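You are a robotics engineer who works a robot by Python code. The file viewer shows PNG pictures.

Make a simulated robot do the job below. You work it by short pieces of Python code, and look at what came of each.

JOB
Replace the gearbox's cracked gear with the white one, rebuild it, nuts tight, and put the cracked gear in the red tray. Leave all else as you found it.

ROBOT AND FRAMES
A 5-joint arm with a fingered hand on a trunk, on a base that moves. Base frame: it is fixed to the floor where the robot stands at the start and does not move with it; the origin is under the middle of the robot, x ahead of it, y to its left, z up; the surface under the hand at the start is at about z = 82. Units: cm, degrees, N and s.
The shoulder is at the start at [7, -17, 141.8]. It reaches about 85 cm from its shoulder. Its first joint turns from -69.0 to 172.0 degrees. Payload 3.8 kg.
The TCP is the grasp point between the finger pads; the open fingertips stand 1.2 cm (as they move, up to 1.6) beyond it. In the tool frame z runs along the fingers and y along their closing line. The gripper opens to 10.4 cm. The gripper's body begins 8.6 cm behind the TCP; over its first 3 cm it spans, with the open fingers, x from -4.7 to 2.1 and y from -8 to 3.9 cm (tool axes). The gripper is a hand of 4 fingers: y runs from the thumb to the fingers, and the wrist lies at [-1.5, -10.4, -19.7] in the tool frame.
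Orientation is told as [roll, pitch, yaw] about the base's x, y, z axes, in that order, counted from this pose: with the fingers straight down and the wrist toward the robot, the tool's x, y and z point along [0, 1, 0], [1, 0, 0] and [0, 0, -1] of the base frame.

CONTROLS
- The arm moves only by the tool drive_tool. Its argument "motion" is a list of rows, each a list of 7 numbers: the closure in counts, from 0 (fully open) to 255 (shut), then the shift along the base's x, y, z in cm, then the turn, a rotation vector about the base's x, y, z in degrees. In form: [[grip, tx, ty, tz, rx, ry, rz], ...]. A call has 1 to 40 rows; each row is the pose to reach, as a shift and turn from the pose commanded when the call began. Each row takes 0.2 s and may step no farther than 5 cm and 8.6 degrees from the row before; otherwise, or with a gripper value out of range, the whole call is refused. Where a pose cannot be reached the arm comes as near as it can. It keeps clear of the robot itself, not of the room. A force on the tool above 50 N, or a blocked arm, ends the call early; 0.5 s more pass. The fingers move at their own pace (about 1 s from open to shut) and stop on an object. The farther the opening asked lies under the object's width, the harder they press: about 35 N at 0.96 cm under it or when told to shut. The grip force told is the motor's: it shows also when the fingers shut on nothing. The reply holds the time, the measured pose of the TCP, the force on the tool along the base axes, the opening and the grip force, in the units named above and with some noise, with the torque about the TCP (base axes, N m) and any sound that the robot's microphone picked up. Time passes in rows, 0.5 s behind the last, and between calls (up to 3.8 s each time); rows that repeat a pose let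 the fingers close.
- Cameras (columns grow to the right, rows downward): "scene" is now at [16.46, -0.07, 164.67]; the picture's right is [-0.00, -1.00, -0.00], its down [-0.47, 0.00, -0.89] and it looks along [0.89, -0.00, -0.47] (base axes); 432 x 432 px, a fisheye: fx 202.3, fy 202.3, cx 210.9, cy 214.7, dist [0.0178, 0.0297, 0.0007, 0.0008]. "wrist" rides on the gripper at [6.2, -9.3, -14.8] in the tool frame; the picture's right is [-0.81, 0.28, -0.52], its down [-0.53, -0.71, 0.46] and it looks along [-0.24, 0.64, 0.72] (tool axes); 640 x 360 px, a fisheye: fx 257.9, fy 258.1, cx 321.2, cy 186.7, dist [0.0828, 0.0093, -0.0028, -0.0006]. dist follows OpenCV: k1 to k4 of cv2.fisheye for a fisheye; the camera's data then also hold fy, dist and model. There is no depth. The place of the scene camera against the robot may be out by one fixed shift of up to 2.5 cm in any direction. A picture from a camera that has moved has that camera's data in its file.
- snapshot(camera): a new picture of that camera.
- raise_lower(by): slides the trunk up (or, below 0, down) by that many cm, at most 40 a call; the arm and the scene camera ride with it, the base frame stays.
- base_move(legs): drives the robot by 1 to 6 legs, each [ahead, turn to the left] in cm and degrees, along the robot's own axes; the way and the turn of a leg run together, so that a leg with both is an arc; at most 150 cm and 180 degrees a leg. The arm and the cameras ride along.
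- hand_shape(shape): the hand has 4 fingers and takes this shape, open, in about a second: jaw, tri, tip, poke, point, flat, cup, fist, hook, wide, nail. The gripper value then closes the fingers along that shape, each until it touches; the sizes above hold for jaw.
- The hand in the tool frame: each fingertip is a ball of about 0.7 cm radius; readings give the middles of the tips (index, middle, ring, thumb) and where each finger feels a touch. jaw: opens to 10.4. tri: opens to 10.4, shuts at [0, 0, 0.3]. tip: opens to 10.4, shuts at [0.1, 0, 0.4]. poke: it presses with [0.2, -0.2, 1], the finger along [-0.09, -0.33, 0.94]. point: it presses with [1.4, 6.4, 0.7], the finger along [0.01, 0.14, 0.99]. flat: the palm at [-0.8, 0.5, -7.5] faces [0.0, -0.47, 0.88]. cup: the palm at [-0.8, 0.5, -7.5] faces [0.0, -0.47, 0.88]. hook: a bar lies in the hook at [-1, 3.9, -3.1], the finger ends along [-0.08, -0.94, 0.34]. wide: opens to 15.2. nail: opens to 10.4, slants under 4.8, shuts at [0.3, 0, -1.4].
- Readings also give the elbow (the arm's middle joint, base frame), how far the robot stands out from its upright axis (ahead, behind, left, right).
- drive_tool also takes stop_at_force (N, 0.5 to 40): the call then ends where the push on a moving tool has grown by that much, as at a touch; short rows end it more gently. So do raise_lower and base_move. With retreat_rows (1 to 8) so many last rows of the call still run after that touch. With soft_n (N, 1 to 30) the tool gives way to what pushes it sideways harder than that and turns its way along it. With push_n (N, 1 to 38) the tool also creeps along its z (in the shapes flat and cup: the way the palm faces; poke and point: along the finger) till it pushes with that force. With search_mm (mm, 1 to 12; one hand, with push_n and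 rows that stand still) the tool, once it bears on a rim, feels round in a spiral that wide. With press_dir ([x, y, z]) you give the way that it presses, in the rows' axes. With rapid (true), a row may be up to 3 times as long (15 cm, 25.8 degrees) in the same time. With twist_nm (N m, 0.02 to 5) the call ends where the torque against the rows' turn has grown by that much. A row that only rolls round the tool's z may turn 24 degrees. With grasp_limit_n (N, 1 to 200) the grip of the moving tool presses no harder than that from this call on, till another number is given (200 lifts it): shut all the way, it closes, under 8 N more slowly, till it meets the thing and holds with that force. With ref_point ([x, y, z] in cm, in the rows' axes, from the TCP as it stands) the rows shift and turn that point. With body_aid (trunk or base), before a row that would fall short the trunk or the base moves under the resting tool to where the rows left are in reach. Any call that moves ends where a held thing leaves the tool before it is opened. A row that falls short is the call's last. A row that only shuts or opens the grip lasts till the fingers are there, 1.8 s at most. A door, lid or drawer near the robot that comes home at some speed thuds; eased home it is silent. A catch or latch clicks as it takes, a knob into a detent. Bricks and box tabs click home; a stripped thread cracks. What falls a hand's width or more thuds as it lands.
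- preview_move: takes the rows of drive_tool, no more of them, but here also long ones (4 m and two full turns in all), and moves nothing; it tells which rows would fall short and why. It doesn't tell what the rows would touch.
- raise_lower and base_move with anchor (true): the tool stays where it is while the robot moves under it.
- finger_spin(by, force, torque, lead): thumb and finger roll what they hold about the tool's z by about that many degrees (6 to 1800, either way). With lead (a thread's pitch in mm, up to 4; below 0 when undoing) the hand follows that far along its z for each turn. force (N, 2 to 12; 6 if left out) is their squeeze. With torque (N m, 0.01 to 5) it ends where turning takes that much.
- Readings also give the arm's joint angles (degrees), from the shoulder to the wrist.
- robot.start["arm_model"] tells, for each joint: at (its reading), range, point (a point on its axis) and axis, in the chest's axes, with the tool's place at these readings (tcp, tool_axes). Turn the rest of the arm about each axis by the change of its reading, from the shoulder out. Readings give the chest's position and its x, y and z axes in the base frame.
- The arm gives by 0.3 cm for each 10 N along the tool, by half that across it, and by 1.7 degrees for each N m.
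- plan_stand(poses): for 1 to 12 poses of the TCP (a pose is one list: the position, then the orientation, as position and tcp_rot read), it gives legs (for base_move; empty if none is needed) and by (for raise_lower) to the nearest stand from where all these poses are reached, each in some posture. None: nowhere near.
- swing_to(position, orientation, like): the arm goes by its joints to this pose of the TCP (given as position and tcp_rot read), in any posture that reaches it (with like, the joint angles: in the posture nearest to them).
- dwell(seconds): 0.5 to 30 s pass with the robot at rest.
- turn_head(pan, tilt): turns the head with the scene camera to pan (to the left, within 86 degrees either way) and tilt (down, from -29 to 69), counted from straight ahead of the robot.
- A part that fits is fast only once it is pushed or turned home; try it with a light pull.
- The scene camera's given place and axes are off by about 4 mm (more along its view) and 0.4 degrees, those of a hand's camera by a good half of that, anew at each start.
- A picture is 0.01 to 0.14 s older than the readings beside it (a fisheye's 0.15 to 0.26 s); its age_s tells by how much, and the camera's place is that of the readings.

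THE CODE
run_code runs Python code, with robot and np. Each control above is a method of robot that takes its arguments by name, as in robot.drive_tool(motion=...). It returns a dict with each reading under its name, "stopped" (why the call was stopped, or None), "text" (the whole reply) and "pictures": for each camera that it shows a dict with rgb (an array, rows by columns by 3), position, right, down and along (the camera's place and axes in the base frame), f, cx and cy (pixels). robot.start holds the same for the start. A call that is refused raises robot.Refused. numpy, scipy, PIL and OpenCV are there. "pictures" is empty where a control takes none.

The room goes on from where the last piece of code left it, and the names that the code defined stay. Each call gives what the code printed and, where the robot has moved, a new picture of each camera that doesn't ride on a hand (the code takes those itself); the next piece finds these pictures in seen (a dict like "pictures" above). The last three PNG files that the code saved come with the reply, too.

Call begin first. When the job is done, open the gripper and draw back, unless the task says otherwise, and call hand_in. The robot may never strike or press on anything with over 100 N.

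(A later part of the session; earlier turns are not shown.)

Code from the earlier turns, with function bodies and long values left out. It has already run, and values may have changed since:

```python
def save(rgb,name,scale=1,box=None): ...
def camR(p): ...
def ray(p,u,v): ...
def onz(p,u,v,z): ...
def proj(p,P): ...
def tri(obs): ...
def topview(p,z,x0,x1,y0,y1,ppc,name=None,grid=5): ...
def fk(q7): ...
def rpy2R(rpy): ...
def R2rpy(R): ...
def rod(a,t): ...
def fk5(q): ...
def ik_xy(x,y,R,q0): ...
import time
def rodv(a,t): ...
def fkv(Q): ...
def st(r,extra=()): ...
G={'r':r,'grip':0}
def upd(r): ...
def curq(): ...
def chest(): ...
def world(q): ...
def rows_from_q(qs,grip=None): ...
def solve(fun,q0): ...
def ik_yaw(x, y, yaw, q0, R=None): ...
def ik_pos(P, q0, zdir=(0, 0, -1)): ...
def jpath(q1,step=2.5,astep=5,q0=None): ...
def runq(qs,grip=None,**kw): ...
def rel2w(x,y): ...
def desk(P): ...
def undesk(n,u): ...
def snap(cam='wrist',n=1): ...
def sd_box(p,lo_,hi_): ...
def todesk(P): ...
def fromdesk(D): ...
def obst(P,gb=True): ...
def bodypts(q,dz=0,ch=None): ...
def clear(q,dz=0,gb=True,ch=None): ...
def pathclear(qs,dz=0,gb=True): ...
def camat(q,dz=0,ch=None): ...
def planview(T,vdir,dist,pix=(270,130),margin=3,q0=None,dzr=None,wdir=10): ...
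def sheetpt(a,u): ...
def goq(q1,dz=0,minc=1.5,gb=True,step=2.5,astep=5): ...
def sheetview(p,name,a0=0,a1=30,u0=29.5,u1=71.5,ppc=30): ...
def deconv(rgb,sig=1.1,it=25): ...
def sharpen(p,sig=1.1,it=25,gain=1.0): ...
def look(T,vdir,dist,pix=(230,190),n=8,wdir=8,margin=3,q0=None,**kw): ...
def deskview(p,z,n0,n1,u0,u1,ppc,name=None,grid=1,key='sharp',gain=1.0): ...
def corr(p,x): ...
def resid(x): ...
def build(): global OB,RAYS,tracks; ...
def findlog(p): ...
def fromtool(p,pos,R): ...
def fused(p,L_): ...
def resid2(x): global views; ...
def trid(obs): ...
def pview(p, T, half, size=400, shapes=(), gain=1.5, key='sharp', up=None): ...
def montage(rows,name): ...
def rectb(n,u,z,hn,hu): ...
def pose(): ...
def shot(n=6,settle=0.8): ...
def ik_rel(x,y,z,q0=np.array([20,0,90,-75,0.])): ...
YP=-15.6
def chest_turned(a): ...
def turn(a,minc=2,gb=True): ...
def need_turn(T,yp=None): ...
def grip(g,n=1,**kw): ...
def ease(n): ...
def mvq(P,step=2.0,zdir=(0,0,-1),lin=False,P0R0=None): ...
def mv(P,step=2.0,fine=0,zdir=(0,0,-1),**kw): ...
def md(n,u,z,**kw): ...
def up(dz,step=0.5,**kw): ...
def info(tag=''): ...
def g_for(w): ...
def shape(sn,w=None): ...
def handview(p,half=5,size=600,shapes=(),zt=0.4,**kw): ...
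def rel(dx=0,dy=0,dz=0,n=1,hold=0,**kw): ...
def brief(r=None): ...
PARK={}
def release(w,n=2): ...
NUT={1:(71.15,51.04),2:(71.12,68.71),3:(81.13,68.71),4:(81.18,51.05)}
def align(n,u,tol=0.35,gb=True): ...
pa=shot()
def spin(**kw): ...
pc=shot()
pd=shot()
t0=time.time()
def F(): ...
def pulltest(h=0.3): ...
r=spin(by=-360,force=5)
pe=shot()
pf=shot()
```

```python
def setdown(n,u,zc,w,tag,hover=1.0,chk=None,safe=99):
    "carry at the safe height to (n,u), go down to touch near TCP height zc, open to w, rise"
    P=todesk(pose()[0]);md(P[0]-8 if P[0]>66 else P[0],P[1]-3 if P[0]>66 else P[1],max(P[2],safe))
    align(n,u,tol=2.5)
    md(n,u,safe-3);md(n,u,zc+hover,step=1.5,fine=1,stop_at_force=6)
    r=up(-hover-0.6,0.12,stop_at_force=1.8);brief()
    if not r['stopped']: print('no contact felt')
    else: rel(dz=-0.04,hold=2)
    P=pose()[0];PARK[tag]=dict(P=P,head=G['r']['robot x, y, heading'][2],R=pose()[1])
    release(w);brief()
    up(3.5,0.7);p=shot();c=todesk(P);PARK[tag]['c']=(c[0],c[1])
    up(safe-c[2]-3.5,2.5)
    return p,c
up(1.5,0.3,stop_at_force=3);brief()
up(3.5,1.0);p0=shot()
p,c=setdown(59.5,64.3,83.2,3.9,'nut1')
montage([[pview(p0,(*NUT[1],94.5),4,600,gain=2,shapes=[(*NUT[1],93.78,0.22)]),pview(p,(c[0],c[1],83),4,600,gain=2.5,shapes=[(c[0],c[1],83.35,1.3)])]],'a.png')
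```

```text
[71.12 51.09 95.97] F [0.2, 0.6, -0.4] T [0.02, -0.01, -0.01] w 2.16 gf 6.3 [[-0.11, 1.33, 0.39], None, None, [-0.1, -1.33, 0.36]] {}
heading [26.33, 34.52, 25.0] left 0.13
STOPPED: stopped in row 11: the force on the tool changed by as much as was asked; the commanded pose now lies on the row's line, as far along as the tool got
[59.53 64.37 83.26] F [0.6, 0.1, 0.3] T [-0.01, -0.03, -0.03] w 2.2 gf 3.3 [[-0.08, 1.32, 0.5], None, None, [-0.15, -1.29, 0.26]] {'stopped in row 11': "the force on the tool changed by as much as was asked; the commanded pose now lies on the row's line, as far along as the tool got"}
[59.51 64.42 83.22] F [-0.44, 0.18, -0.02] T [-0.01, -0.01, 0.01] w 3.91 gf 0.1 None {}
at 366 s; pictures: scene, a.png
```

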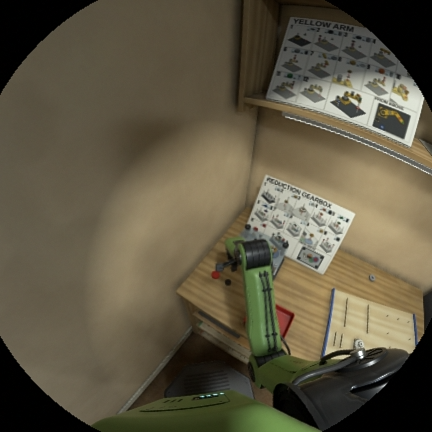

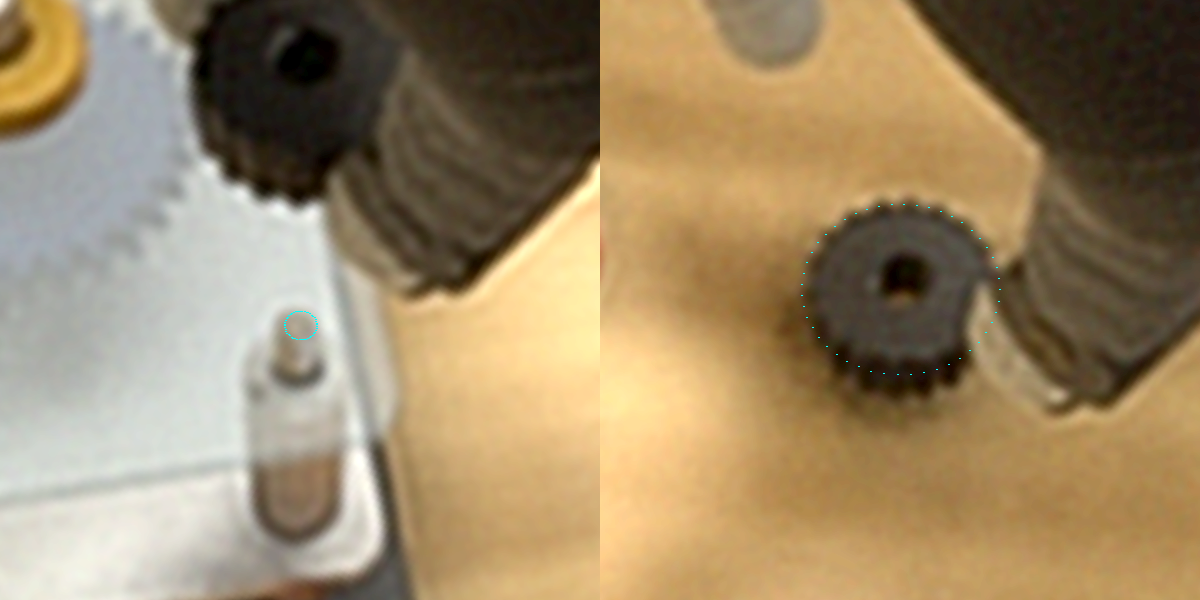

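```python
def approach_nut(k):
    align(*NUT[k]);grip(g_for(3.9))
    md(*NUT[k],99);md(*NUT[k],97,fine=1);print(clear(curq()))
    return shot()
def undo(k):
    md(*NUT[k],93.92,step=0.6,stop_at_force=3,fine=1);brief()
    for i in range(3):
        r=spin(by=-60,force=12)
        if not r['stopped']: break
    else: return False
    for i in range(2):
        r=spin(by=-380,force=5)
        if r['stopped']: return False
        md(*NUT[k],93.92+0.15*(i+1));
    r=spin(by=-380,force=5)
    for i in range(3):
        md(*NUT[k],94.27,fine=1)
        if pulltest()>-1.5: return True
        rel(dz=-0.3,hold=1);release(3.2);md(*NUT[k],94.27);spin(by=-150,force=5)
    return False
p0=approach_nut(2)
ok=undo(2);print(ok)
p=shot()
montage([[pview(q_,(*NUT[2],94.5),4,600,gain=2,shapes=[(*NUT[2],93.95,1.3)]) for q_ in (p0,p)]],'a.png')
```

```text
heading [26.18, 34.16, 20.3] left 0.05
{'desk': (13.8, 1), 'wallL': (5.1, 4), 'wallB': (24.0, 5), 'shelf': (15.7, 11), 'gb': (1.1, 2), 'tray': (15.3, 12), 'sheet': (12.9, 2)}
[71.09 68.69 93.89] F [-0.2, 0.1, -0.3] T [0.0, 0.03, 0.03] w 3.91 gf 0.1 None {}
spin {'by': -60, 'force': 12} rolled -37.0 strokes 2 stop: it turns too hard, or the strokes slip, at about 0.16 N m z 93.82 w 2.76 gf 0.0 {}
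spin {'by': -60, 'force': 12} rolled -39.0 strokes 2 stop: it turns too hard, or the strokes slip, at about 0.15 N m z 93.83 w 2.91 gf 0.0 {}
spin {'by': -60, 'force': 12} rolled -35.0 strokes 2 stop: it turns too hard, or the strokes slip, at about 0.14 N m z 93.8 w 2.9 gf 0.0 {}
False
at 399 s; pictures: scene, a.png
```

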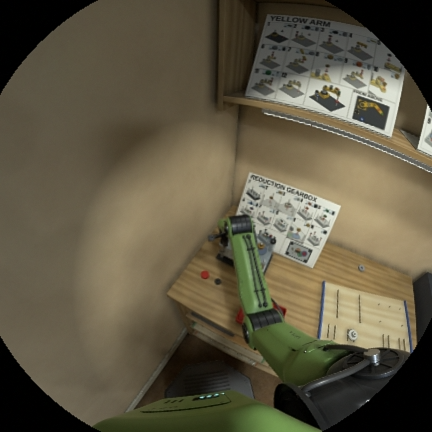

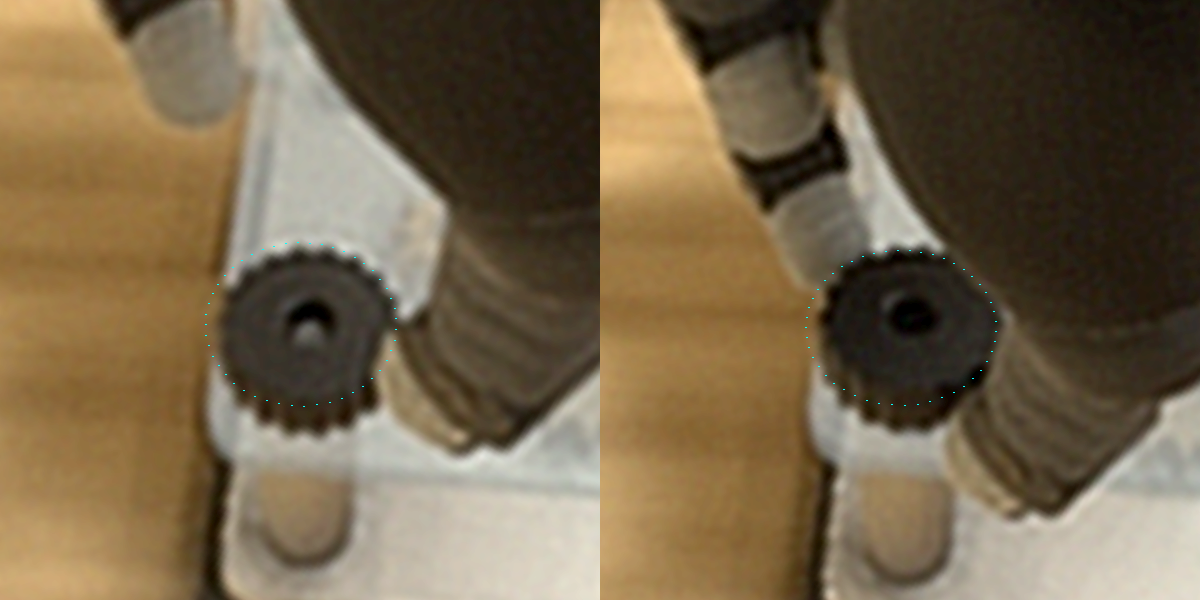

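```python
NUT[2]=(71.13,68.6)
md(*NUT[2],93.95,fine=2);brief()
grip(g_for(1.4),2,grasp_limit_n=10);upd(robot.dwell(seconds=0.8));brief();print(G['r']['fingertips'])
r=spin(by=-60,force=12)
if r['stopped']: r=spin(by=-60,force=12)
p=shot();brief()
montage([[deskview(q_,93.95,69.15,73.15,66.6,70.6,120,gain=2.5) for q_ in (p0,p)]],'a.png')
```

```text
[71.1  68.48 93.95] F [0.0, -0.4, 0.1] T [0.01, -0.01, -0.01] w 3.82 gf 0.0 None {}
[71.2  68.6  93.95] F [2.25, 0.87, 0.6] T [0.0, -0.03, 0.03] w 2.09 gf 9.5 [[-0.02, 1.31, 0.36], None, None, [0.15, -1.28, 0.18]] {}
[[0.02, 1.78, 0.4], [-0.8, -0.34, -5.81], [-2.49, -0.5, -6.47], [0.06, -1.81, 0.16]]
spin {'by': -60, 'force': 12} rolled -60.0 strokes 4 stop: None z 93.9 w 3.07 gf 0.1 {}
[71.13 68.48 93.96] F [-0.2, -0.14, -0.11] T [-0.01, 0.01, 0.0] w 3.11 gf 0.2 None {}
at 414 s; pictures: scene, a.png
```

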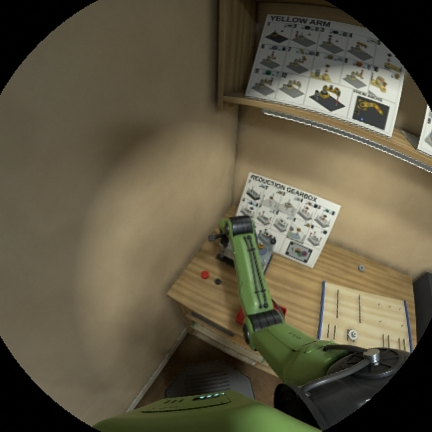

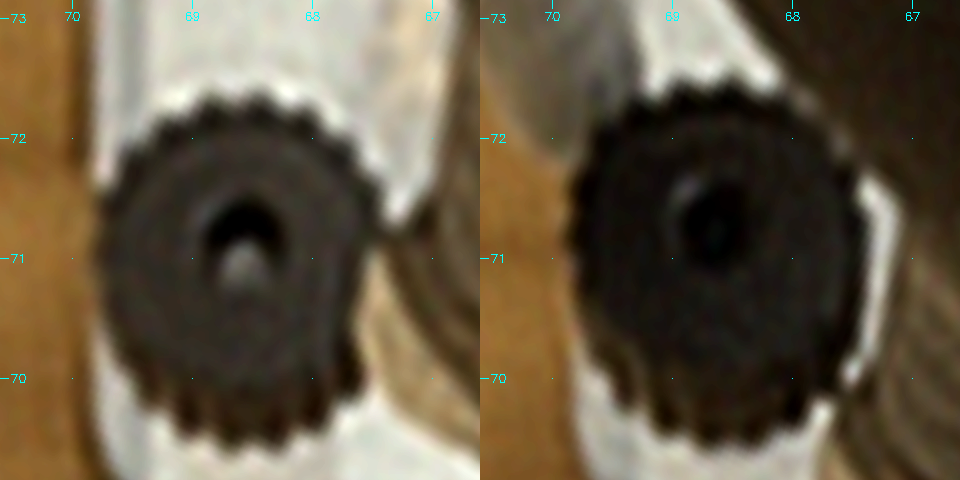

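```python
NUT[2]=(71.2,68.63)
def runoff(k):
    for i in range(3):
        md(*NUT[k],93.95+0.13*i)
        r=spin(by=-380,force=5)
        if r['stopped']: return False
    for i in range(3):
        md(*NUT[k],94.27,fine=1)
        if pulltest()>-1.5: return True
        rel(dz=-0.3,hold=1);release(3.2);md(*NUT[k],94.27);spin(by=-150,force=5)
    return False
def parknut(k,n,u):
    r=up(1.5,0.3,stop_at_force=3);brief()
    assert not r['stopped'] and G['r']['grip_width']>1.9
    up(3.5,1.0);p0=shot();STUDV[k]=p0
    p,c=setdown(n,u,83.2,3.9,'nut%d'%k)
    montage([[pview(p0,(*NUT[k],94.5),4,600,gain=2,shapes=[(*NUT[k],93.78,0.22)]),pview(p,(c[0],c[1],83),4,600,gain=2.5,shapes=[(c[0],c[1],83.35,1.3)])]],'a.png')
STUDV={}
ok=runoff(2);print(ok)
if ok: parknut(2,53.5,64.5)
```

```text
spin {'by': -380, 'force': 5} rolled -377.0 strokes 11 stop: None z 93.91 w 2.83 gf 0.1 {}
spin {'by': -380, 'force': 5} rolled -376.0 strokes 12 stop: None z 94.08 w 2.83 gf 0.1 {}
spin {'by': -380, 'force': 5} rolled -379.0 strokes 11 stop: None z 94.16 w 3.04 gf 0.0 {}
pull: dF [-0.01 -0.45 -1.48] dz 0.2 touch [[0.02, 1.33, 0.34], None, None, [-0.04, -1.33, 0.3]] [[0.09, 1.33, 0.44], None, None, [0.03, -1.2, 0.32]]
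True
[71.15 68.69 96.03] F [0.1, 0.3, 1.1] T [-0.01, 0.0, 0.0] w 2.08 gf 7.0 [[0.04, 1.45, 0.41], None, None, [-0.15, -1.14, 0.24]] {}
TURN NOT CLEAR {'desk': (16.2, 1), 'wallL': (-1.3, 4), 'wallB': (32.1, 5), 'shelf': (20.5, 11), 'gb': (3.4, 1), 'tray': (14.5, 12), 'sheet': (21.1, 2)}
Traceback (most recent call last):
  File "code49", line 21, in <module>
    if ok: parknut(2,53.5,64.5)
           ~~~~~~~^^^^^^^^^^^^^
  File "code49", line 17, in parknut
    p,c=setdown(n,u,83.2,3.9,'nut%d'%k)
        ~~~~~~~^^^^^^^^^^^^^^^^^^^^^^^^
  File "code46", line 5, in setdown
    align(n,u,tol=2.5)
    ~~~~~^^^^^^^^^^^^^
  File "code39", line 11, in align
    if turn(a,gb=gb) is None: raise RuntimeError('turn')
                              ^^^^^^^^^^^^^^^^^^^^^^^^^^
RuntimeError: turn
at 496 s; pictures: scene
```

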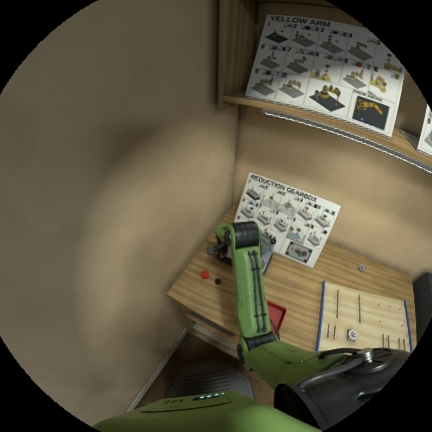

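```python
def retract(x=49,z=99):
    w_=rel2w(x,YP);return mv(np.array([w_[0],w_[1],z]))
def setdown(n,u,zc,w,tag,hover=1.0,safe=99,tol=2.5,xr=49):
    retract(xr,safe);align(n,u,tol=tol)
    md(n,u,safe-3);md(n,u,zc+hover,step=1.5,fine=1,stop_at_force=6)
    r=up(-hover-0.6,0.12,stop_at_force=1.8);brief()
    if not r['stopped']: print('no contact felt')
    else: rel(dz=-0.04,hold=2)
    P,R=pose();PARK[tag]=dict(P=P,head=G['r']['robot x, y, heading'][2],R=R)
    release(w);brief()
    up(3.5,0.7);p=shot();c=todesk(P);PARK[tag]['c']=(c[0],c[1])
    up(safe-c[2]-3.5,2.5)
    return p,c
p,c=setdown(53.5,64.5,83.2,3.9,'nut2')
p1=shot()
montage([[pview(STUDV[2],(*NUT[2],94.5),4,600,gain=2,shapes=[(*NUT[2],93.78,0.22)]),pview(p,(c[0],c[1],83),4,600,gain=2.5,shapes=[(c[0],c[1],83.35,1.3)])]],'a.png')
deskview(p1,83,44,72,44,80,25,'b.png',grid=2,gain=1.5)
```

```text
heading [26.03, 33.99, 30.6] left 0.21
STOPPED: stopped in row 10: the force on the tool changed by as much as was asked; the commanded pose now lies on the row's line, as far along as the tool got
[53.58 64.54 83.22] F [0.5, 0.3, 0.9] T [0.01, -0.02, 0.01] w 2.15 gf 6.7 [[0.0, 1.29, 0.31], None, None, [-0.13, -1.3, 0.4]] {'stopped in row 10': "the force on the tool changed by as much as was asked; the commanded pose now lies on the row's line, as far along as the tool got"}
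[53.56 64.52 83.18] F [-0.45, 0.17, -0.2] T [0.02, 0.01, 0.0] w 4.02 gf 0.1 None {}
at 518 s; pictures: scene, a.png, b.png
```

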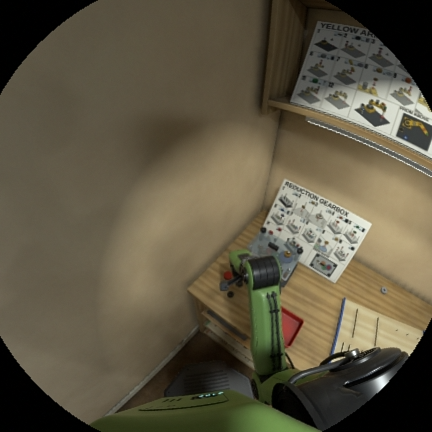

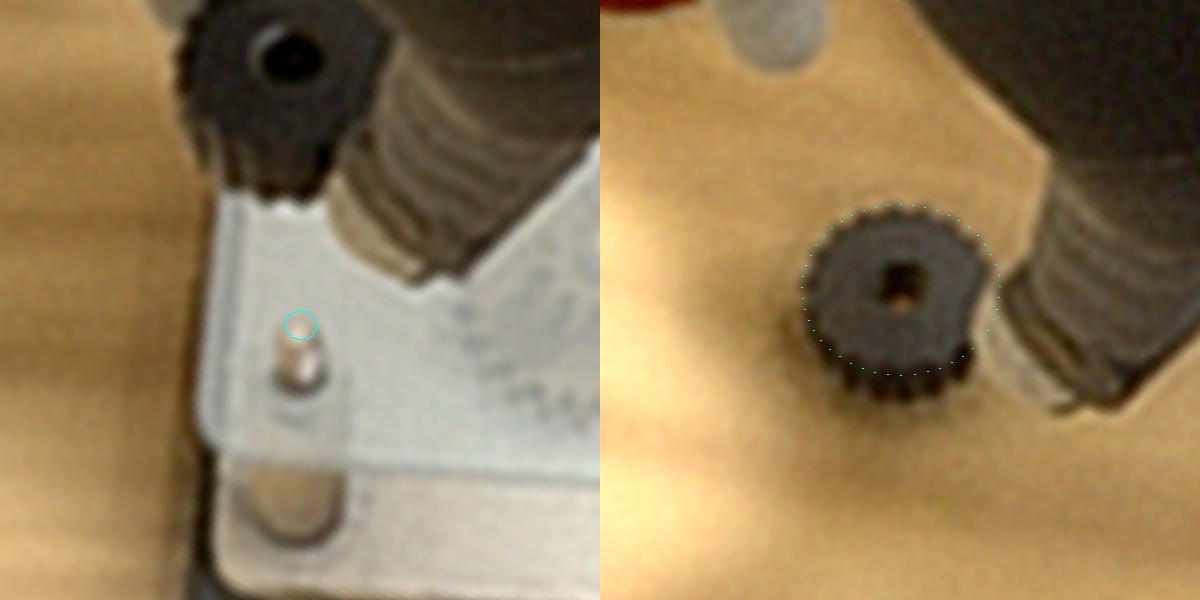

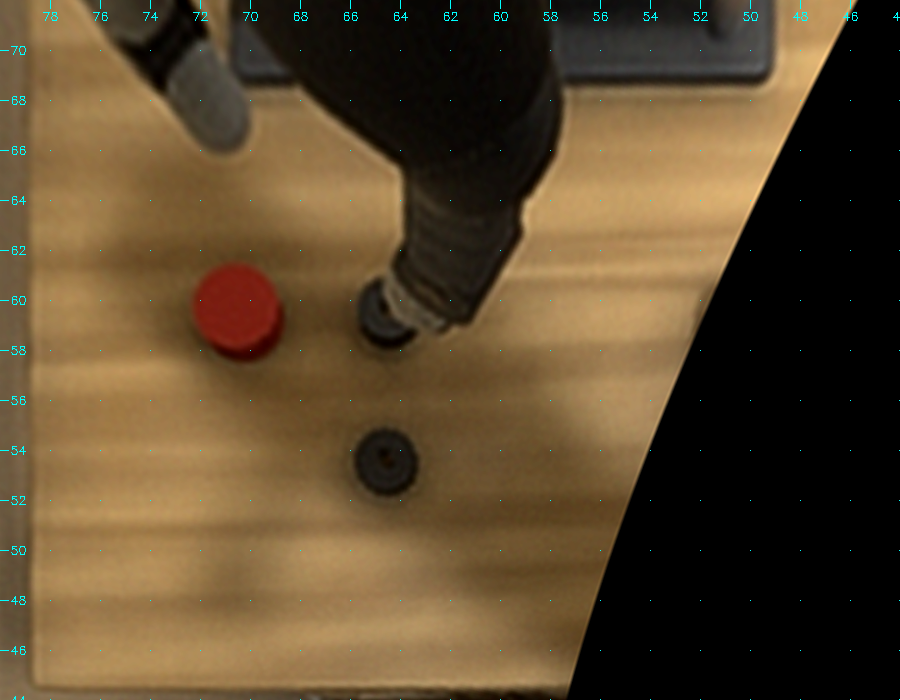

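```python
def center_pinch(force=8):
    grip(g_for(1.4),2,grasp_limit_n=force);cs=[]
    upd(robot.dwell(seconds=0.6));r=G['r'];P,R=pose()
    t=np.array([x for x in (r['touch'][0],r['touch'][3])]);f=np.array([r['fingertips'][0],r['fingertips'][3]])
    c=todesk(P+R@[0,(t[:,1].mean()+f[:,1].mean())/2,0]);brief();print('pinch centre',c.round(2),'tips',f.tolist())
    return c
NUT[3]=(81.17,68.65)
retract();p0=approach_nut(3)
md(*NUT[3],93.95,step=0.6,stop_at_force=3,fine=1);p1=shot()
c=center_pinch()
montage([[deskview(q_,93.95,79.15,83.15,66.6,70.6,120,gain=2.5) for q_ in (p0,p1)]],'a.png')
```

```text
heading [26.52, 34.35, 15.0] left 0.11
{'desk': (13.7, 1), 'wallL': (5.3, 4), 'wallB': (13.9, 5), 'shelf': (9.7, 11), 'gb': (0.9, 0), 'tray': (20.8, 0), 'sheet': (4.1, 2)}
[81.18 68.64 93.99] F [-0.15, -0.49, -0.48] T [-0.01, 0.01, 0.02] w 2.51 gf 7.9 [[0.0, 1.32, 0.26], None, None, [0.03, -1.31, 0.23]] {}
pinch centre [81.15 68.63 93.99] tips [[0.01, 1.76, 0.3], [-0.09, -1.9, 0.14]]
at 534 s; pictures: scene, a.png
```

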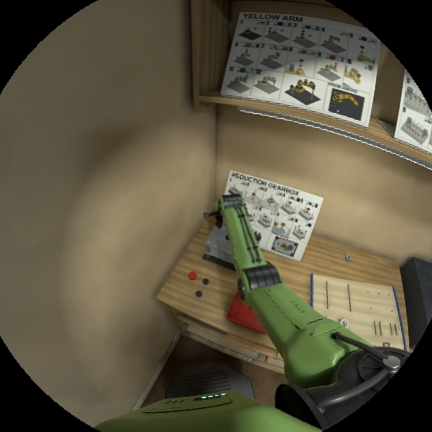

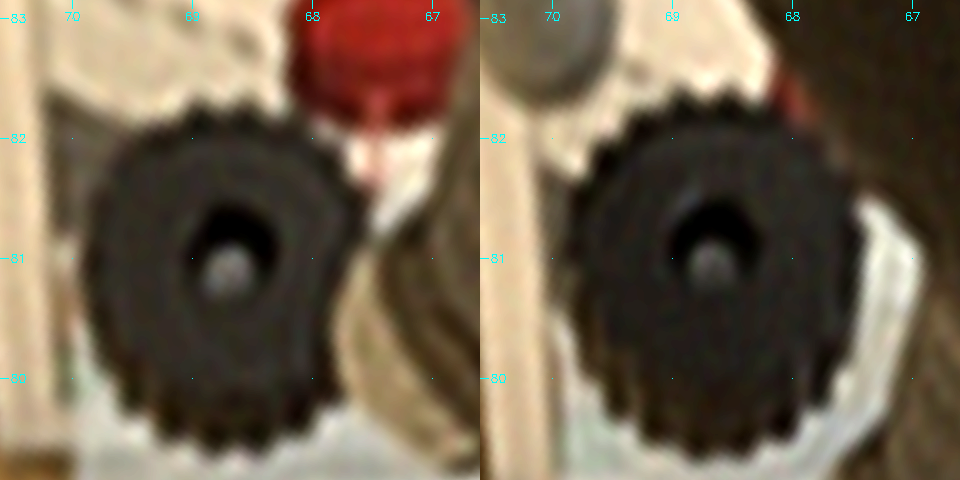

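```python
def breakloose(k,tries=4):
    for i in range(tries):
        r=spin(by=-60,force=12)
        if not r['stopped']: return True
        md(*NUT[k],93.95,fine=1)
    return False
def runoff(k):
    for i in range(3):
        md(*NUT[k],93.95+0.13*i)
        r=spin(by=-390,force=5)
        if r['stopped']: return False
    for i in range(3):
        md(*NUT[k],94.27,fine=1)
        if pulltest()>-1.2: return True
        rel(dz=-0.3,hold=1);release(3.2);md(*NUT[k],94.27);spin(by=-120,force=5)
    return False
ok=breakloose(3) and runoff(3);print(ok)
if ok: parknut(3,59.5,58.7)
```

```text
spin {'by': -60, 'force': 12} rolled -60.0 strokes 5 stop: None z 93.97 w 3.34 gf 0.2 {}
spin {'by': -390, 'force': 5} rolled -389.0 strokes 12 stop: None z 94.06 w 3.15 gf 0.0 {}
spin {'by': -390, 'force': 5} rolled -388.0 strokes 12 stop: None z 94.03 w 2.69 gf 0.0 {}
spin {'by': -390, 'force': 5} rolled -388.0 strokes 11 stop: None z 94.34 w 3.23 gf 0.0 {}
pull: dF [-0.89  0.07 -2.54] dz 0.25 touch [[-0.04, 1.25, 0.34], None, None, [0.0, -1.34, 0.27]] [[0.07, 1.38, 0.43], None, None, [-0.02, -1.31, 0.33]]
spin {'by': -120, 'force': 5} rolled -118.0 strokes 4 stop: None z 94.18 w 3.08 gf 0.1 {}
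pull: dF [-0.92 -0.64 -0.73] dz 0.34 touch [[0.0, 1.35, 0.37], None, None, [0.06, -1.23, 0.34]] [[0.04, 1.28, 0.46], None, None, [0.12, -1.14, 0.32]]
True
[81.08 68.53 96.  ] F [-0.4, -0.2, 1.5] T [0.01, -0.04, -0.04] w 2.13 gf 6.5 [[-0.02, 1.25, 0.39], None, None, [0.09, -1.31, 0.32]] {}
heading [25.97, 34.25, 20.1] left 0.04
STOPPED: stopped in row 11: the force on the tool changed by as much as was asked; the commanded pose now lies on the row's line, as far along as the tool got
[59.41 58.75 83.25] F [-0.3, 0.9, 0.3] T [0.01, -0.01, -0.01] w 2.37 gf 7.1 [[0.17, 1.24, 0.42], None, None, [0.05, -1.42, 0.15]] {'stopped in row 11': "the force on the tool changed by as much as was asked; the commanded pose now lies on the row's line, as far along as the tool got"}
[59.47 58.82 83.28] F [0.64, 0.4, 1.94] T [0.04, -0.02, -0.02] w 4.0 gf 0.0 [[0.31, 2.96, 1.23], None, None, None] {}
at 669 s; pictures: scene, a.png
```

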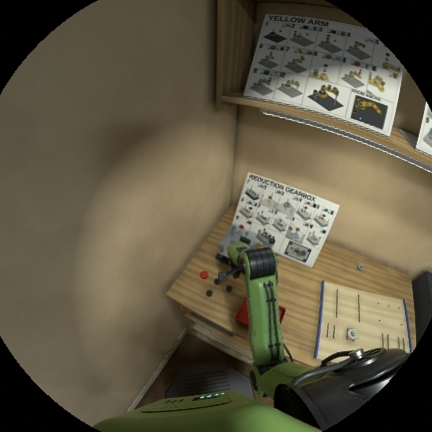

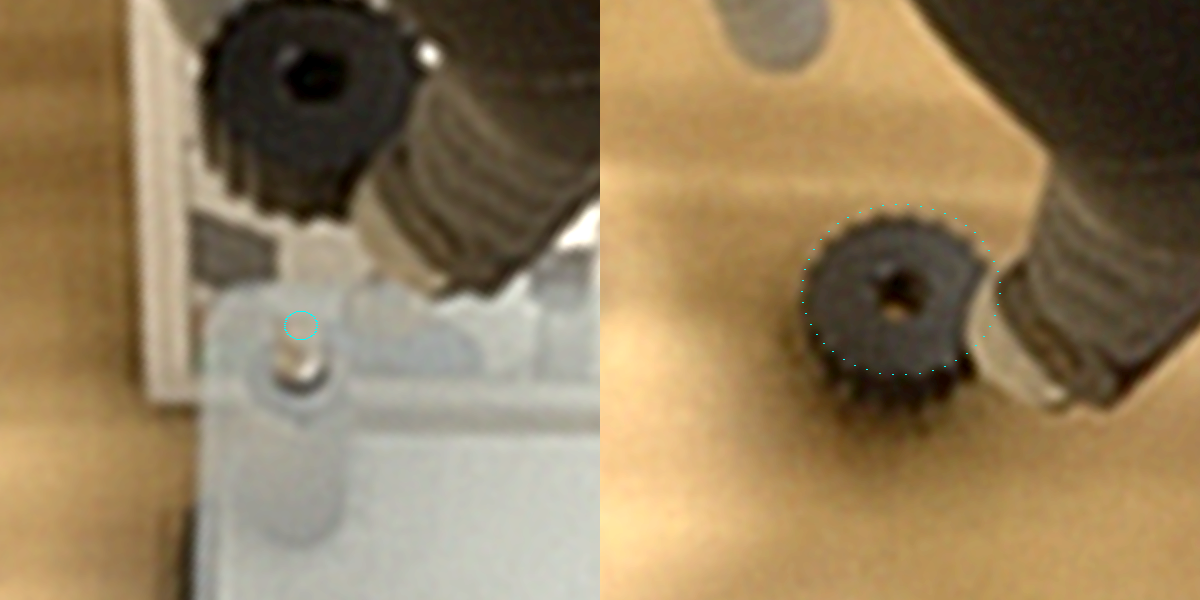

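```python
retract();p0=approach_nut(4)
md(*NUT[4],93.95,step=0.6,stop_at_force=3,fine=1);p1=shot()
c=center_pinch()
montage([[deskview(q_,93.95,79.15,83.15,49,53,120,gain=2.5) for q_ in (p0,p1)]],'b.png')
ok=np.hypot(c[0]-NUT[4][0],c[1]-NUT[4][1])<0.2 and breakloose(4) and runoff(4);print(ok)
if ok: parknut(4,53.5,70.5)
```

```text
heading [26.08, 34.15, 2.4] left -0.06
{'desk': (13.8, 1), 'wallL': (23.1, 9), 'wallB': (13.8, 5), 'shelf': (10.5, 11), 'gb': (0.8, 0), 'tray': (17.1, 0), 'sheet': (4.0, 2)}
[81.13 51.14 94.1 ] F [1.61, -0.13, -0.18] T [0.0, 0.0, 0.06] w 2.39 gf 8.1 [[0.04, 1.38, 0.34], None, None, [-0.04, -1.17, 0.11]] {}
pinch centre [81.21 51.17 94.1 ] tips [[0.04, 1.96, 0.39], [0.04, -1.84, 0.15]]
spin {'by': -60, 'force': 12} rolled -35.0 strokes 2 stop: it turns too hard, or the strokes slip, at about 0.17 N m z 94.09 w 3.19 gf 0.1 {}
spin {'by': -60, 'force': 12} rolled -45.0 strokes 2 stop: it turns too hard, or the strokes slip, at about 0.17 N m z 93.87 w 3.16 gf 0.2 {}
spin {'by': -60, 'force': 12} rolled -58.0 strokes 3 stop: None z 93.92 w 3.15 gf 0.1 {}
spin {'by': -390, 'force': 5} rolled -388.0 strokes 12 stop: None z 93.9 w 3.08 gf 0.1 {}
spin {'by': -390, 'force': 5} rolled -387.0 strokes 12 stop: None z 94.24 w 3.07 gf 0.0 {}
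spin {'by': -390, 'force': 5} rolled -390.0 strokes 11 stop: None z 94.2 w 3.2 gf 0.0 {}
pull: dF [-0.27  0.17 -0.12] dz 0.34 touch [[-0.02, 1.23, 0.4], None, None, [0.13, -1.31, 0.28]] [[0.0, 1.35, 0.42], None, None, [0.14, -1.31, 0.31]]
True
[81.19 51.07 96.24] F [-0.1, 0.3, 0.4] T [0.02, -0.02, 0.0] w 2.07 gf 6.8 [[-0.01, 1.36, 0.32], None, None, [0.11, -1.29, 0.28]] {}
TURN NOT CLEAR {'desk': (15.8, 1), 'wallL': (0.9, 4), 'wallB': (30.2, 5), 'shelf': (21.6, 8), 'gb': (2.8, 1), 'tray': (12.4, 0), 'sheet': (19.2, 2)}
Traceback (most recent call last):
  File "code53", line 7, in <module>
    if ok: parknut(4,53.5,70.5)
           ~~~~~~~^^^^^^^^^^^^^
  File "code49", line 17, in parknut
    p,c=setdown(n,u,83.2,3.9,'nut%d'%k)
        ~~~~~~~^^^^^^^^^^^^^^^^^^^^^^^^
  File "code50", line 5, in setdown
    retract(xr,safe);align(n,u,tol=tol)
                     ~~~~~^^^^^^^^^^^^^
  File "code39", line 11, in align
    if turn(a,gb=gb) is None: raise RuntimeError('turn')
                              ^^^^^^^^^^^^^^^^^^^^^^^^^^
RuntimeError: turn
at 788 s; pictures: scene, b.png
```

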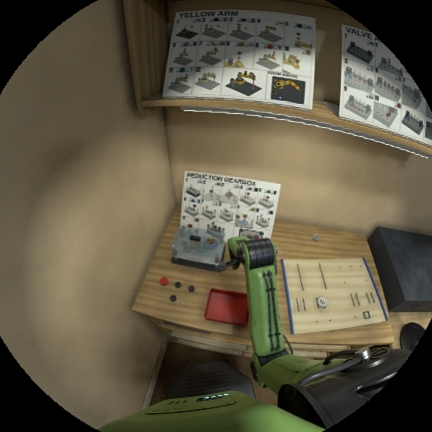

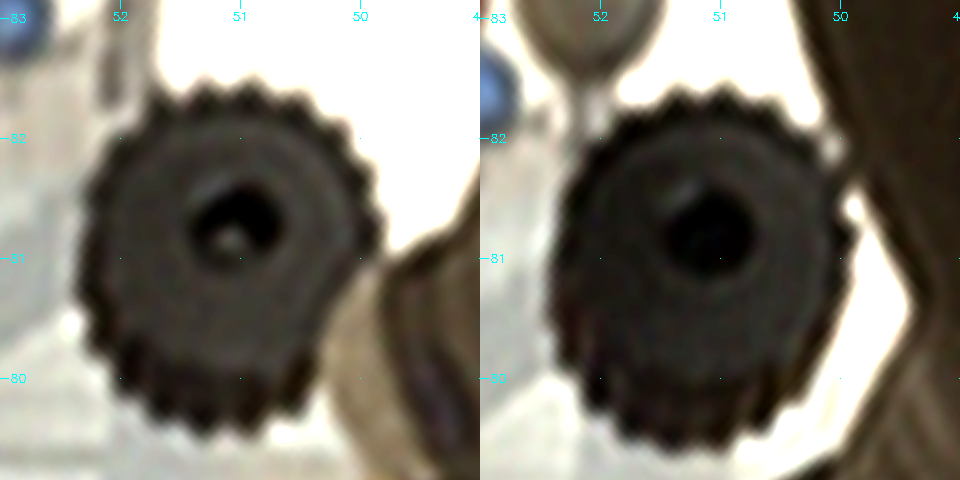

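```python
p,c=setdown(53.5,70.2,83.2,3.9,'nut4',xr=46)
montage([[pview(STUDV[4],(*NUT[4],94.5),4,600,gain=2,shapes=[(*NUT[4],93.78,0.22)]),pview(p,(c[0],c[1],83),4,600,gain=2.5,shapes=[(c[0],c[1],83.35,1.3)])]],'a.png')
BUSH=(76.82,54.77)
retract(46);align(*BUSH);md(*BUSH,99);md(*BUSH,97.5,fine=1);p=shot()
montage([[pview(q_,(*BUSH,93.5),2.5,600,gain=1.8,shapes=[(*BUSH,93.4,1.35),(*BUSH,92.65,1.35),(*BUSH,94.4,0.4)]) for q_ in (p,STUDV[2])]],'b.png')
```

```text
heading [25.85, 34.1, 35.1] left 0.09
STOPPED: stopped in row 10: the force on the tool changed by as much as was asked; the commanded pose now lies on the row's line, as far along as the tool got
[53.46 70.31 83.34] F [1.0, -1.0, 0.0] T [0.01, 0.01, 0.0] w 1.91 gf 6.9 [[-0.02, 1.19, 0.48], None, None, [0.08, -1.39, 0.42]] {'stopped in row 10': "the force on the tool changed by as much as was asked; the commanded pose now lies on the row's line, as far along as the tool got"}
[53.49 70.17 83.26] F [0.09, -0.05, 0.55] T [-0.01, 0.03, -0.01] w 3.72 gf 0.0 None {}
heading [25.81, 34.33, 7.1] left -0.15
at 818 s; pictures: scene, a.png, b.png
```

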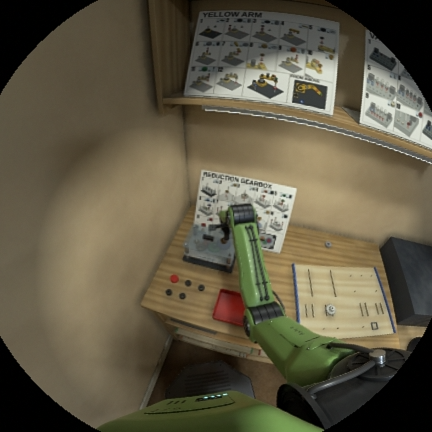

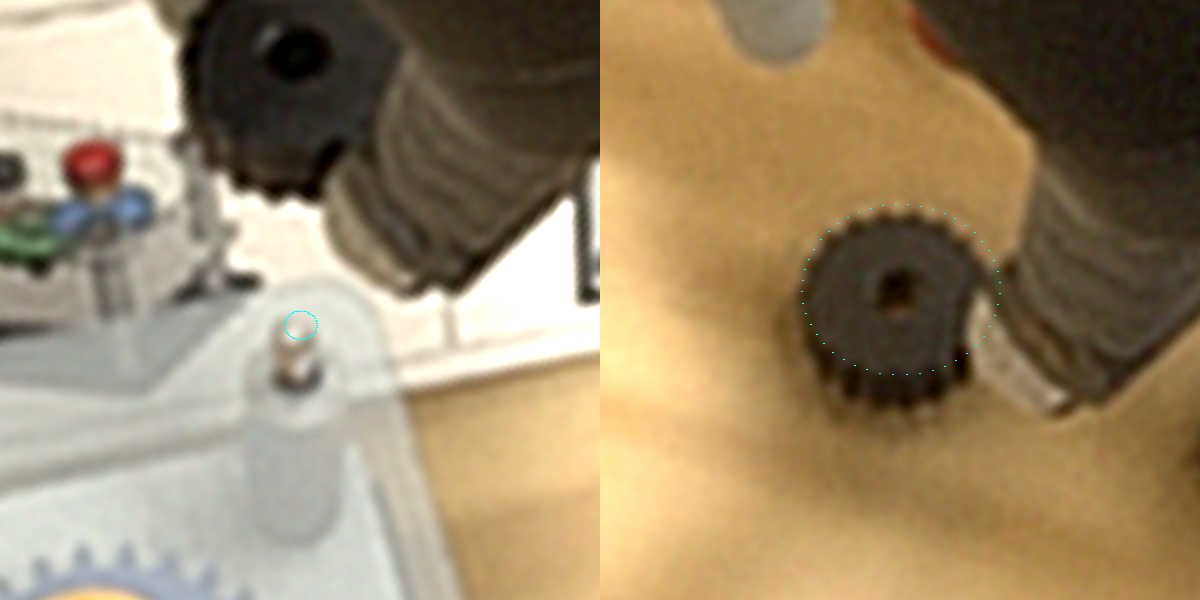

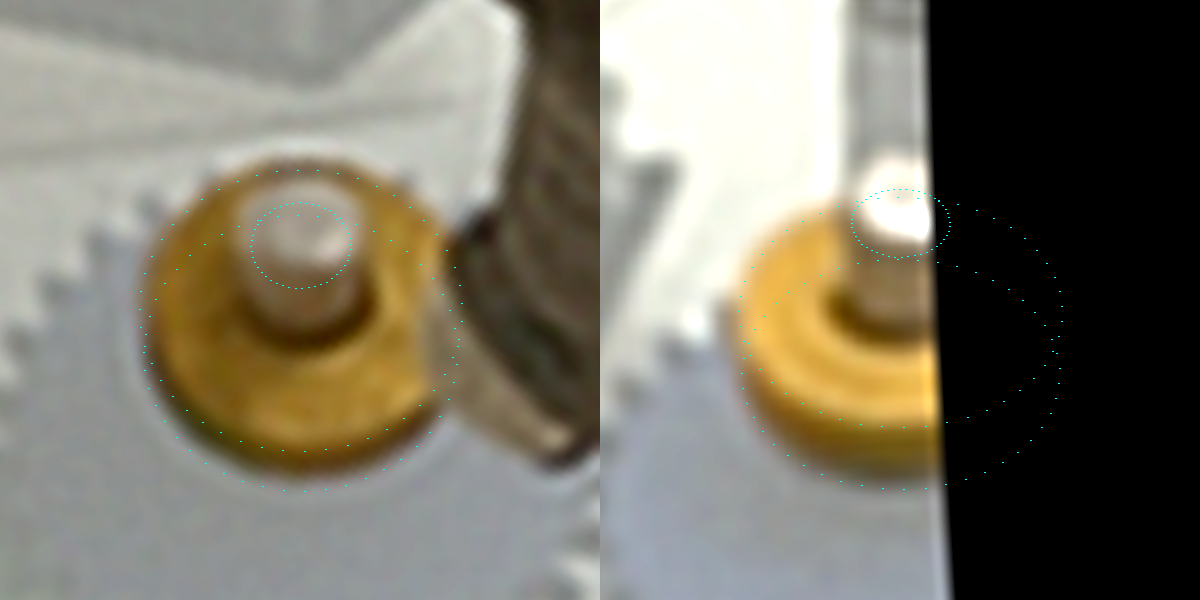

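```python
BUSH=(76.84,54.78)
grip(g_for(3.6));md(*BUSH,94.6,step=0.6,fine=1,stop_at_force=3)
r=up(-1.2,0.1,stop_at_force=1.5);brief();print(G['r']['fingertips'])
grip(g_for(1.6),3,grasp_limit_n=6);upd(robot.dwell(seconds=0.6));brief();print(G['r']['fingertips'])
p=shot()
r=up(0.6,0.15,stop_at_force=4);brief();p1=shot()
montage([[handview(q_,3,600,gain=2) for q_ in (p,p1)]],'a.png')
```

```text
STOPPED: stopped in row 10: the force on the tool changed by as much as was asked; the commanded pose now lies on the row's line, as far along as the tool got
[76.85 54.68 93.92] F [0.0, -0.3, -0.4] T [-0.04, 0.0, -0.05] w 3.57 gf 0.0 None {'stopped in row 10': "the force on the tool changed by as much as was asked; the commanded pose now lies on the row's line, as far along as the tool got"}
[[-0.04, 2.59, 0.42], [-0.86, -0.41, -4.82], [-2.52, -0.62, -5.56], [0.02, -2.62, 0.26]]
[76.87 54.73 93.95] F [0.35, 0.22, 0.36] T [0.0, 0.02, -0.01] w 2.2 gf 5.7 [[-0.05, 1.38, 0.54], None, None, [0.0, -1.4, 0.47]] {}
[[0.02, 1.92, 0.4], [-0.86, -0.29, -5.75], [-2.53, -0.53, -6.48], [-0.08, -1.93, 0.34]]
STOPPED: stopped in row 4: the held thing left the tool; the commanded pose is now the measured one
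[76.85 54.74 94.56] F [0.0, 0.4, 0.4] T [0.03, 0.01, 0.0] w 1.82 gf 0.0 None {'stopped in row 4': 'the held thing left the tool; the commanded pose is now the measured one'}
at 830 s; pictures: scene, a.png
```

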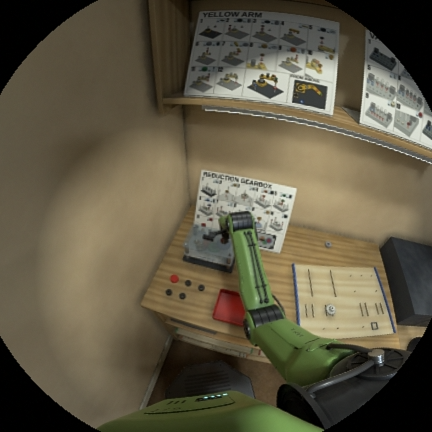

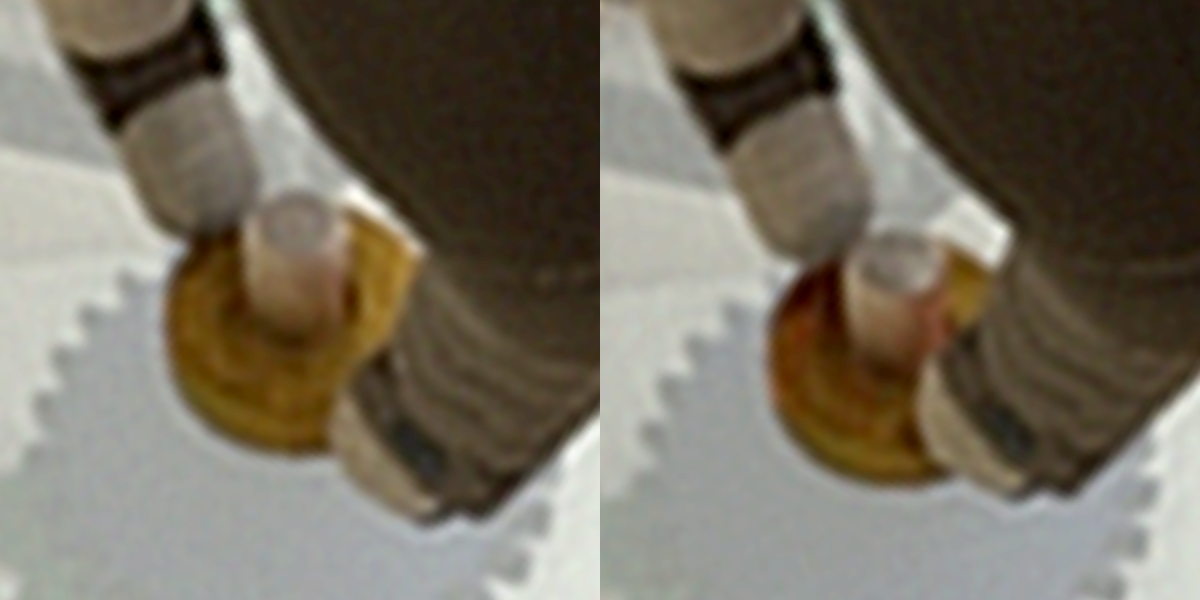

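```python
release(3.6);md(*BUSH,98)
shape('nail',3.7);upd(robot.dwell(seconds=0.5));print(G['r']['fingertips'])
def tipoff():
    f=np.array(G['r']['fingertips']);return (f[0]+f[3])/2
def md_tool(n,u,z,off,**kw):
    "put tool-frame point off (x,y only) over (n,u); z is the TCP height"
    R=pose()[1];T=fromdesk([n,u,z]);o=R@np.array([off[0],off[1],0]);return mv(T-[o[0],o[1],0],**kw)
NO=(0.15,0.0)
md_tool(*BUSH,94.5,NO,step=0.8,fine=1,stop_at_force=3);brief()
r=up(-3,0.15,stop_at_force=1.5);brief();print(G['r']['fingertips'])
p=shot();montage([[pview(p,(*BUSH,93.3),4,700,gain=2)]],'a.png')
```

```text
[[0.22, 2.61, -1.33], [-0.89, -0.38, -4.71], [-2.54, -0.66, -5.55], [0.07, -2.69, -1.53]]
[76.86 54.65 94.5 ] F [-0.8, -0.1, -0.3] T [-0.02, 0.02, -0.03] w 3.71 gf 0.0 None {}
STOPPED: stopped in row 19: the force on the tool changed by as much as was asked; the commanded pose now lies on the row's line, as far along as the tool got
[76.91 54.6  92.07] F [0.6, -0.3, 1.7] T [-0.01, 0.0, -0.01] w 3.74 gf 0.0 [[0.48, 2.24, -0.61], None, None, None] {'stopped in row 19': "the force on the tool changed by as much as was asked; the commanded pose now lies on the row's line, as far along as the tool got"}
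[[0.28, 2.56, -1.38], [-0.89, -0.38, -4.71], [-2.54, -0.66, -5.55], [0.07, -2.69, -1.53]]
at 843 s; pictures: scene, a.png
```

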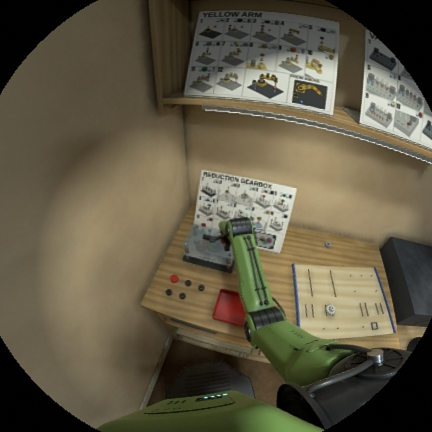

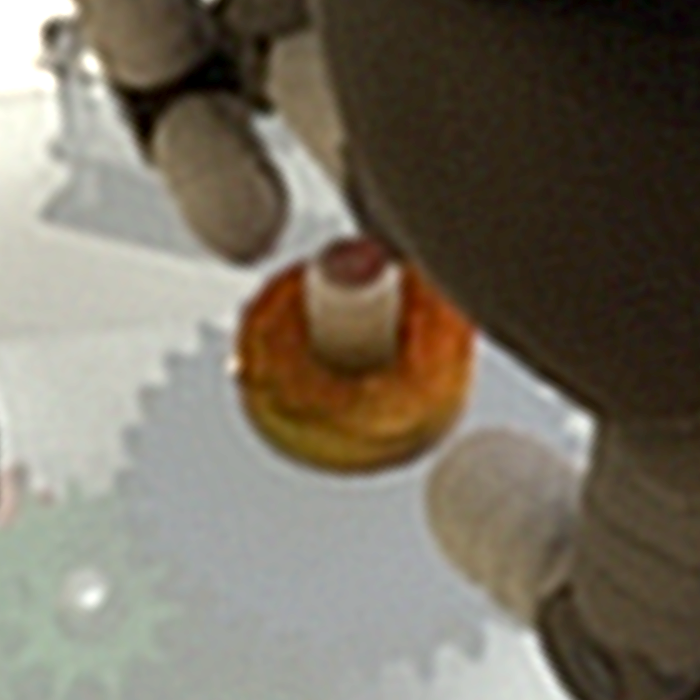

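```python
G['grip']=g_for(1.6)
r=upd(robot.drive_tool(motion=[[G['grip'],0,0,0,0,0,0]]*5,grasp_limit_n=5,push_n=3));brief();print(G['r']['fingertips'])
p=shot();brief()
r=up(0.7,0.15,stop_at_force=8);brief();p1=shot();print(G['r']['fingertips'])
montage([[pview(q_,(*BUSH,93.3),3,600,gain=2) for q_ in (p,p1)]],'a.png')
```

```text
[76.88 54.59 91.92] F [0.67, -1.1, 2.68] T [-0.02, -0.02, -0.01] w 2.48 gf 5.2 [[0.2, 1.37, -1.47], None, None, [0.16, -1.42, -1.36]] {}
[[0.24, 1.9, -1.41], [-0.86, -0.37, -5.69], [-2.58, -0.54, -6.4], [0.26, -1.96, -1.6]]
[76.9  54.6  91.91] F [0.02, -0.9, 3.28] T [0.01, 0.0, -0.05] w 2.46 gf 4.5 [[0.22, 1.44, -1.33], None, None, [0.19, -1.45, -1.24]] {}
[76.92 54.49 92.36] F [0.2, -0.6, -0.7] T [0.01, 0.0, 0.0] w 2.41 gf 4.5 [[0.3, 1.4, -1.33], None, None, [0.13, -1.38, -1.25]] {}
[[0.19, 1.88, -1.36], [-0.86, -0.37, -5.69], [-2.54, -0.49, -6.52], [0.14, -1.97, -1.43]]
at 849 s; pictures: scene, a.png
```

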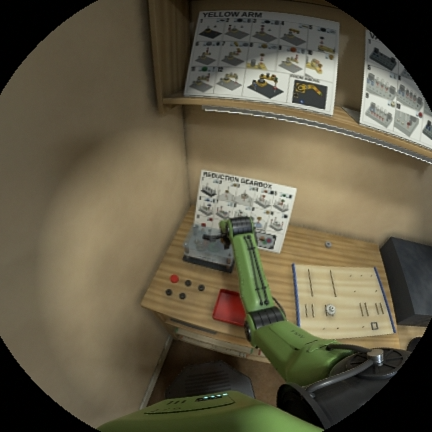

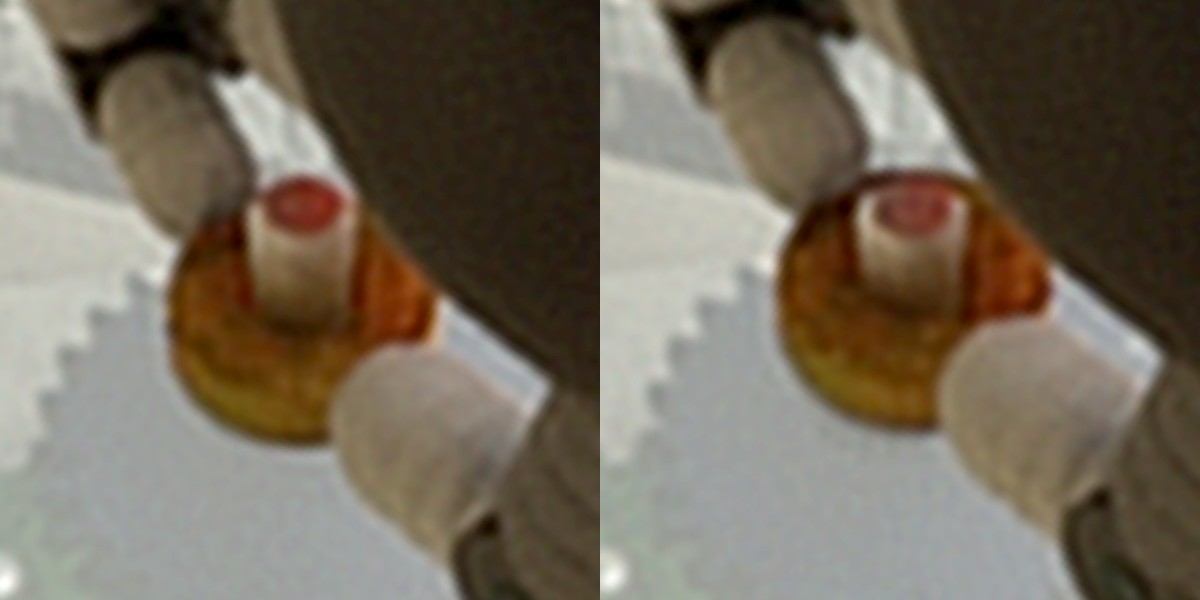

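```python
for z in (92.9,93.5,94.1,95.0):
    r=md(76.9,54.62,z,step=0.25,stop_at_force=4);brief()
    if r['stopped']: break
p1=shot();print(G['r']['fingertips'])
montage([[pview(p1,(*BUSH,95),4,800,gain=2)]],'a.png')
```

```text
[76.91 54.68 92.82] F [-1.4, 0.6, -1.1] T [0.01, 0.02, 0.02] w 2.41 gf 5.7 [[0.27, 1.45, -1.3], None, None, [0.22, -1.32, -1.2]] {}
[76.86 54.66 93.6 ] F [0.0, 0.0, -0.5] T [0.01, -0.01, 0.0] w 2.41 gf 4.5 [[0.2, 1.35, -1.23], None, None, [0.17, -1.42, -1.27]] {}
[76.83 54.62 94.03] F [-0.9, 0.4, -0.3] T [-0.03, -0.03, 0.02] w 2.41 gf 4.9 [[0.18, 1.36, -1.31], None, None, [0.27, -1.36, -1.25]] {}
[76.99 54.53 95.07] F [-0.7, -0.3, -0.8] T [-0.01, -0.01, 0.03] w 2.41 gf 5.3 [[0.26, 1.45, -1.31], None, None, [0.22, -1.41, -1.18]] {}
[[0.19, 1.88, -1.36], [-0.86, -0.37, -5.69], [-2.54, -0.49, -6.52], [0.14, -1.97, -1.43]]
at 854 s; pictures: scene, a.png
```

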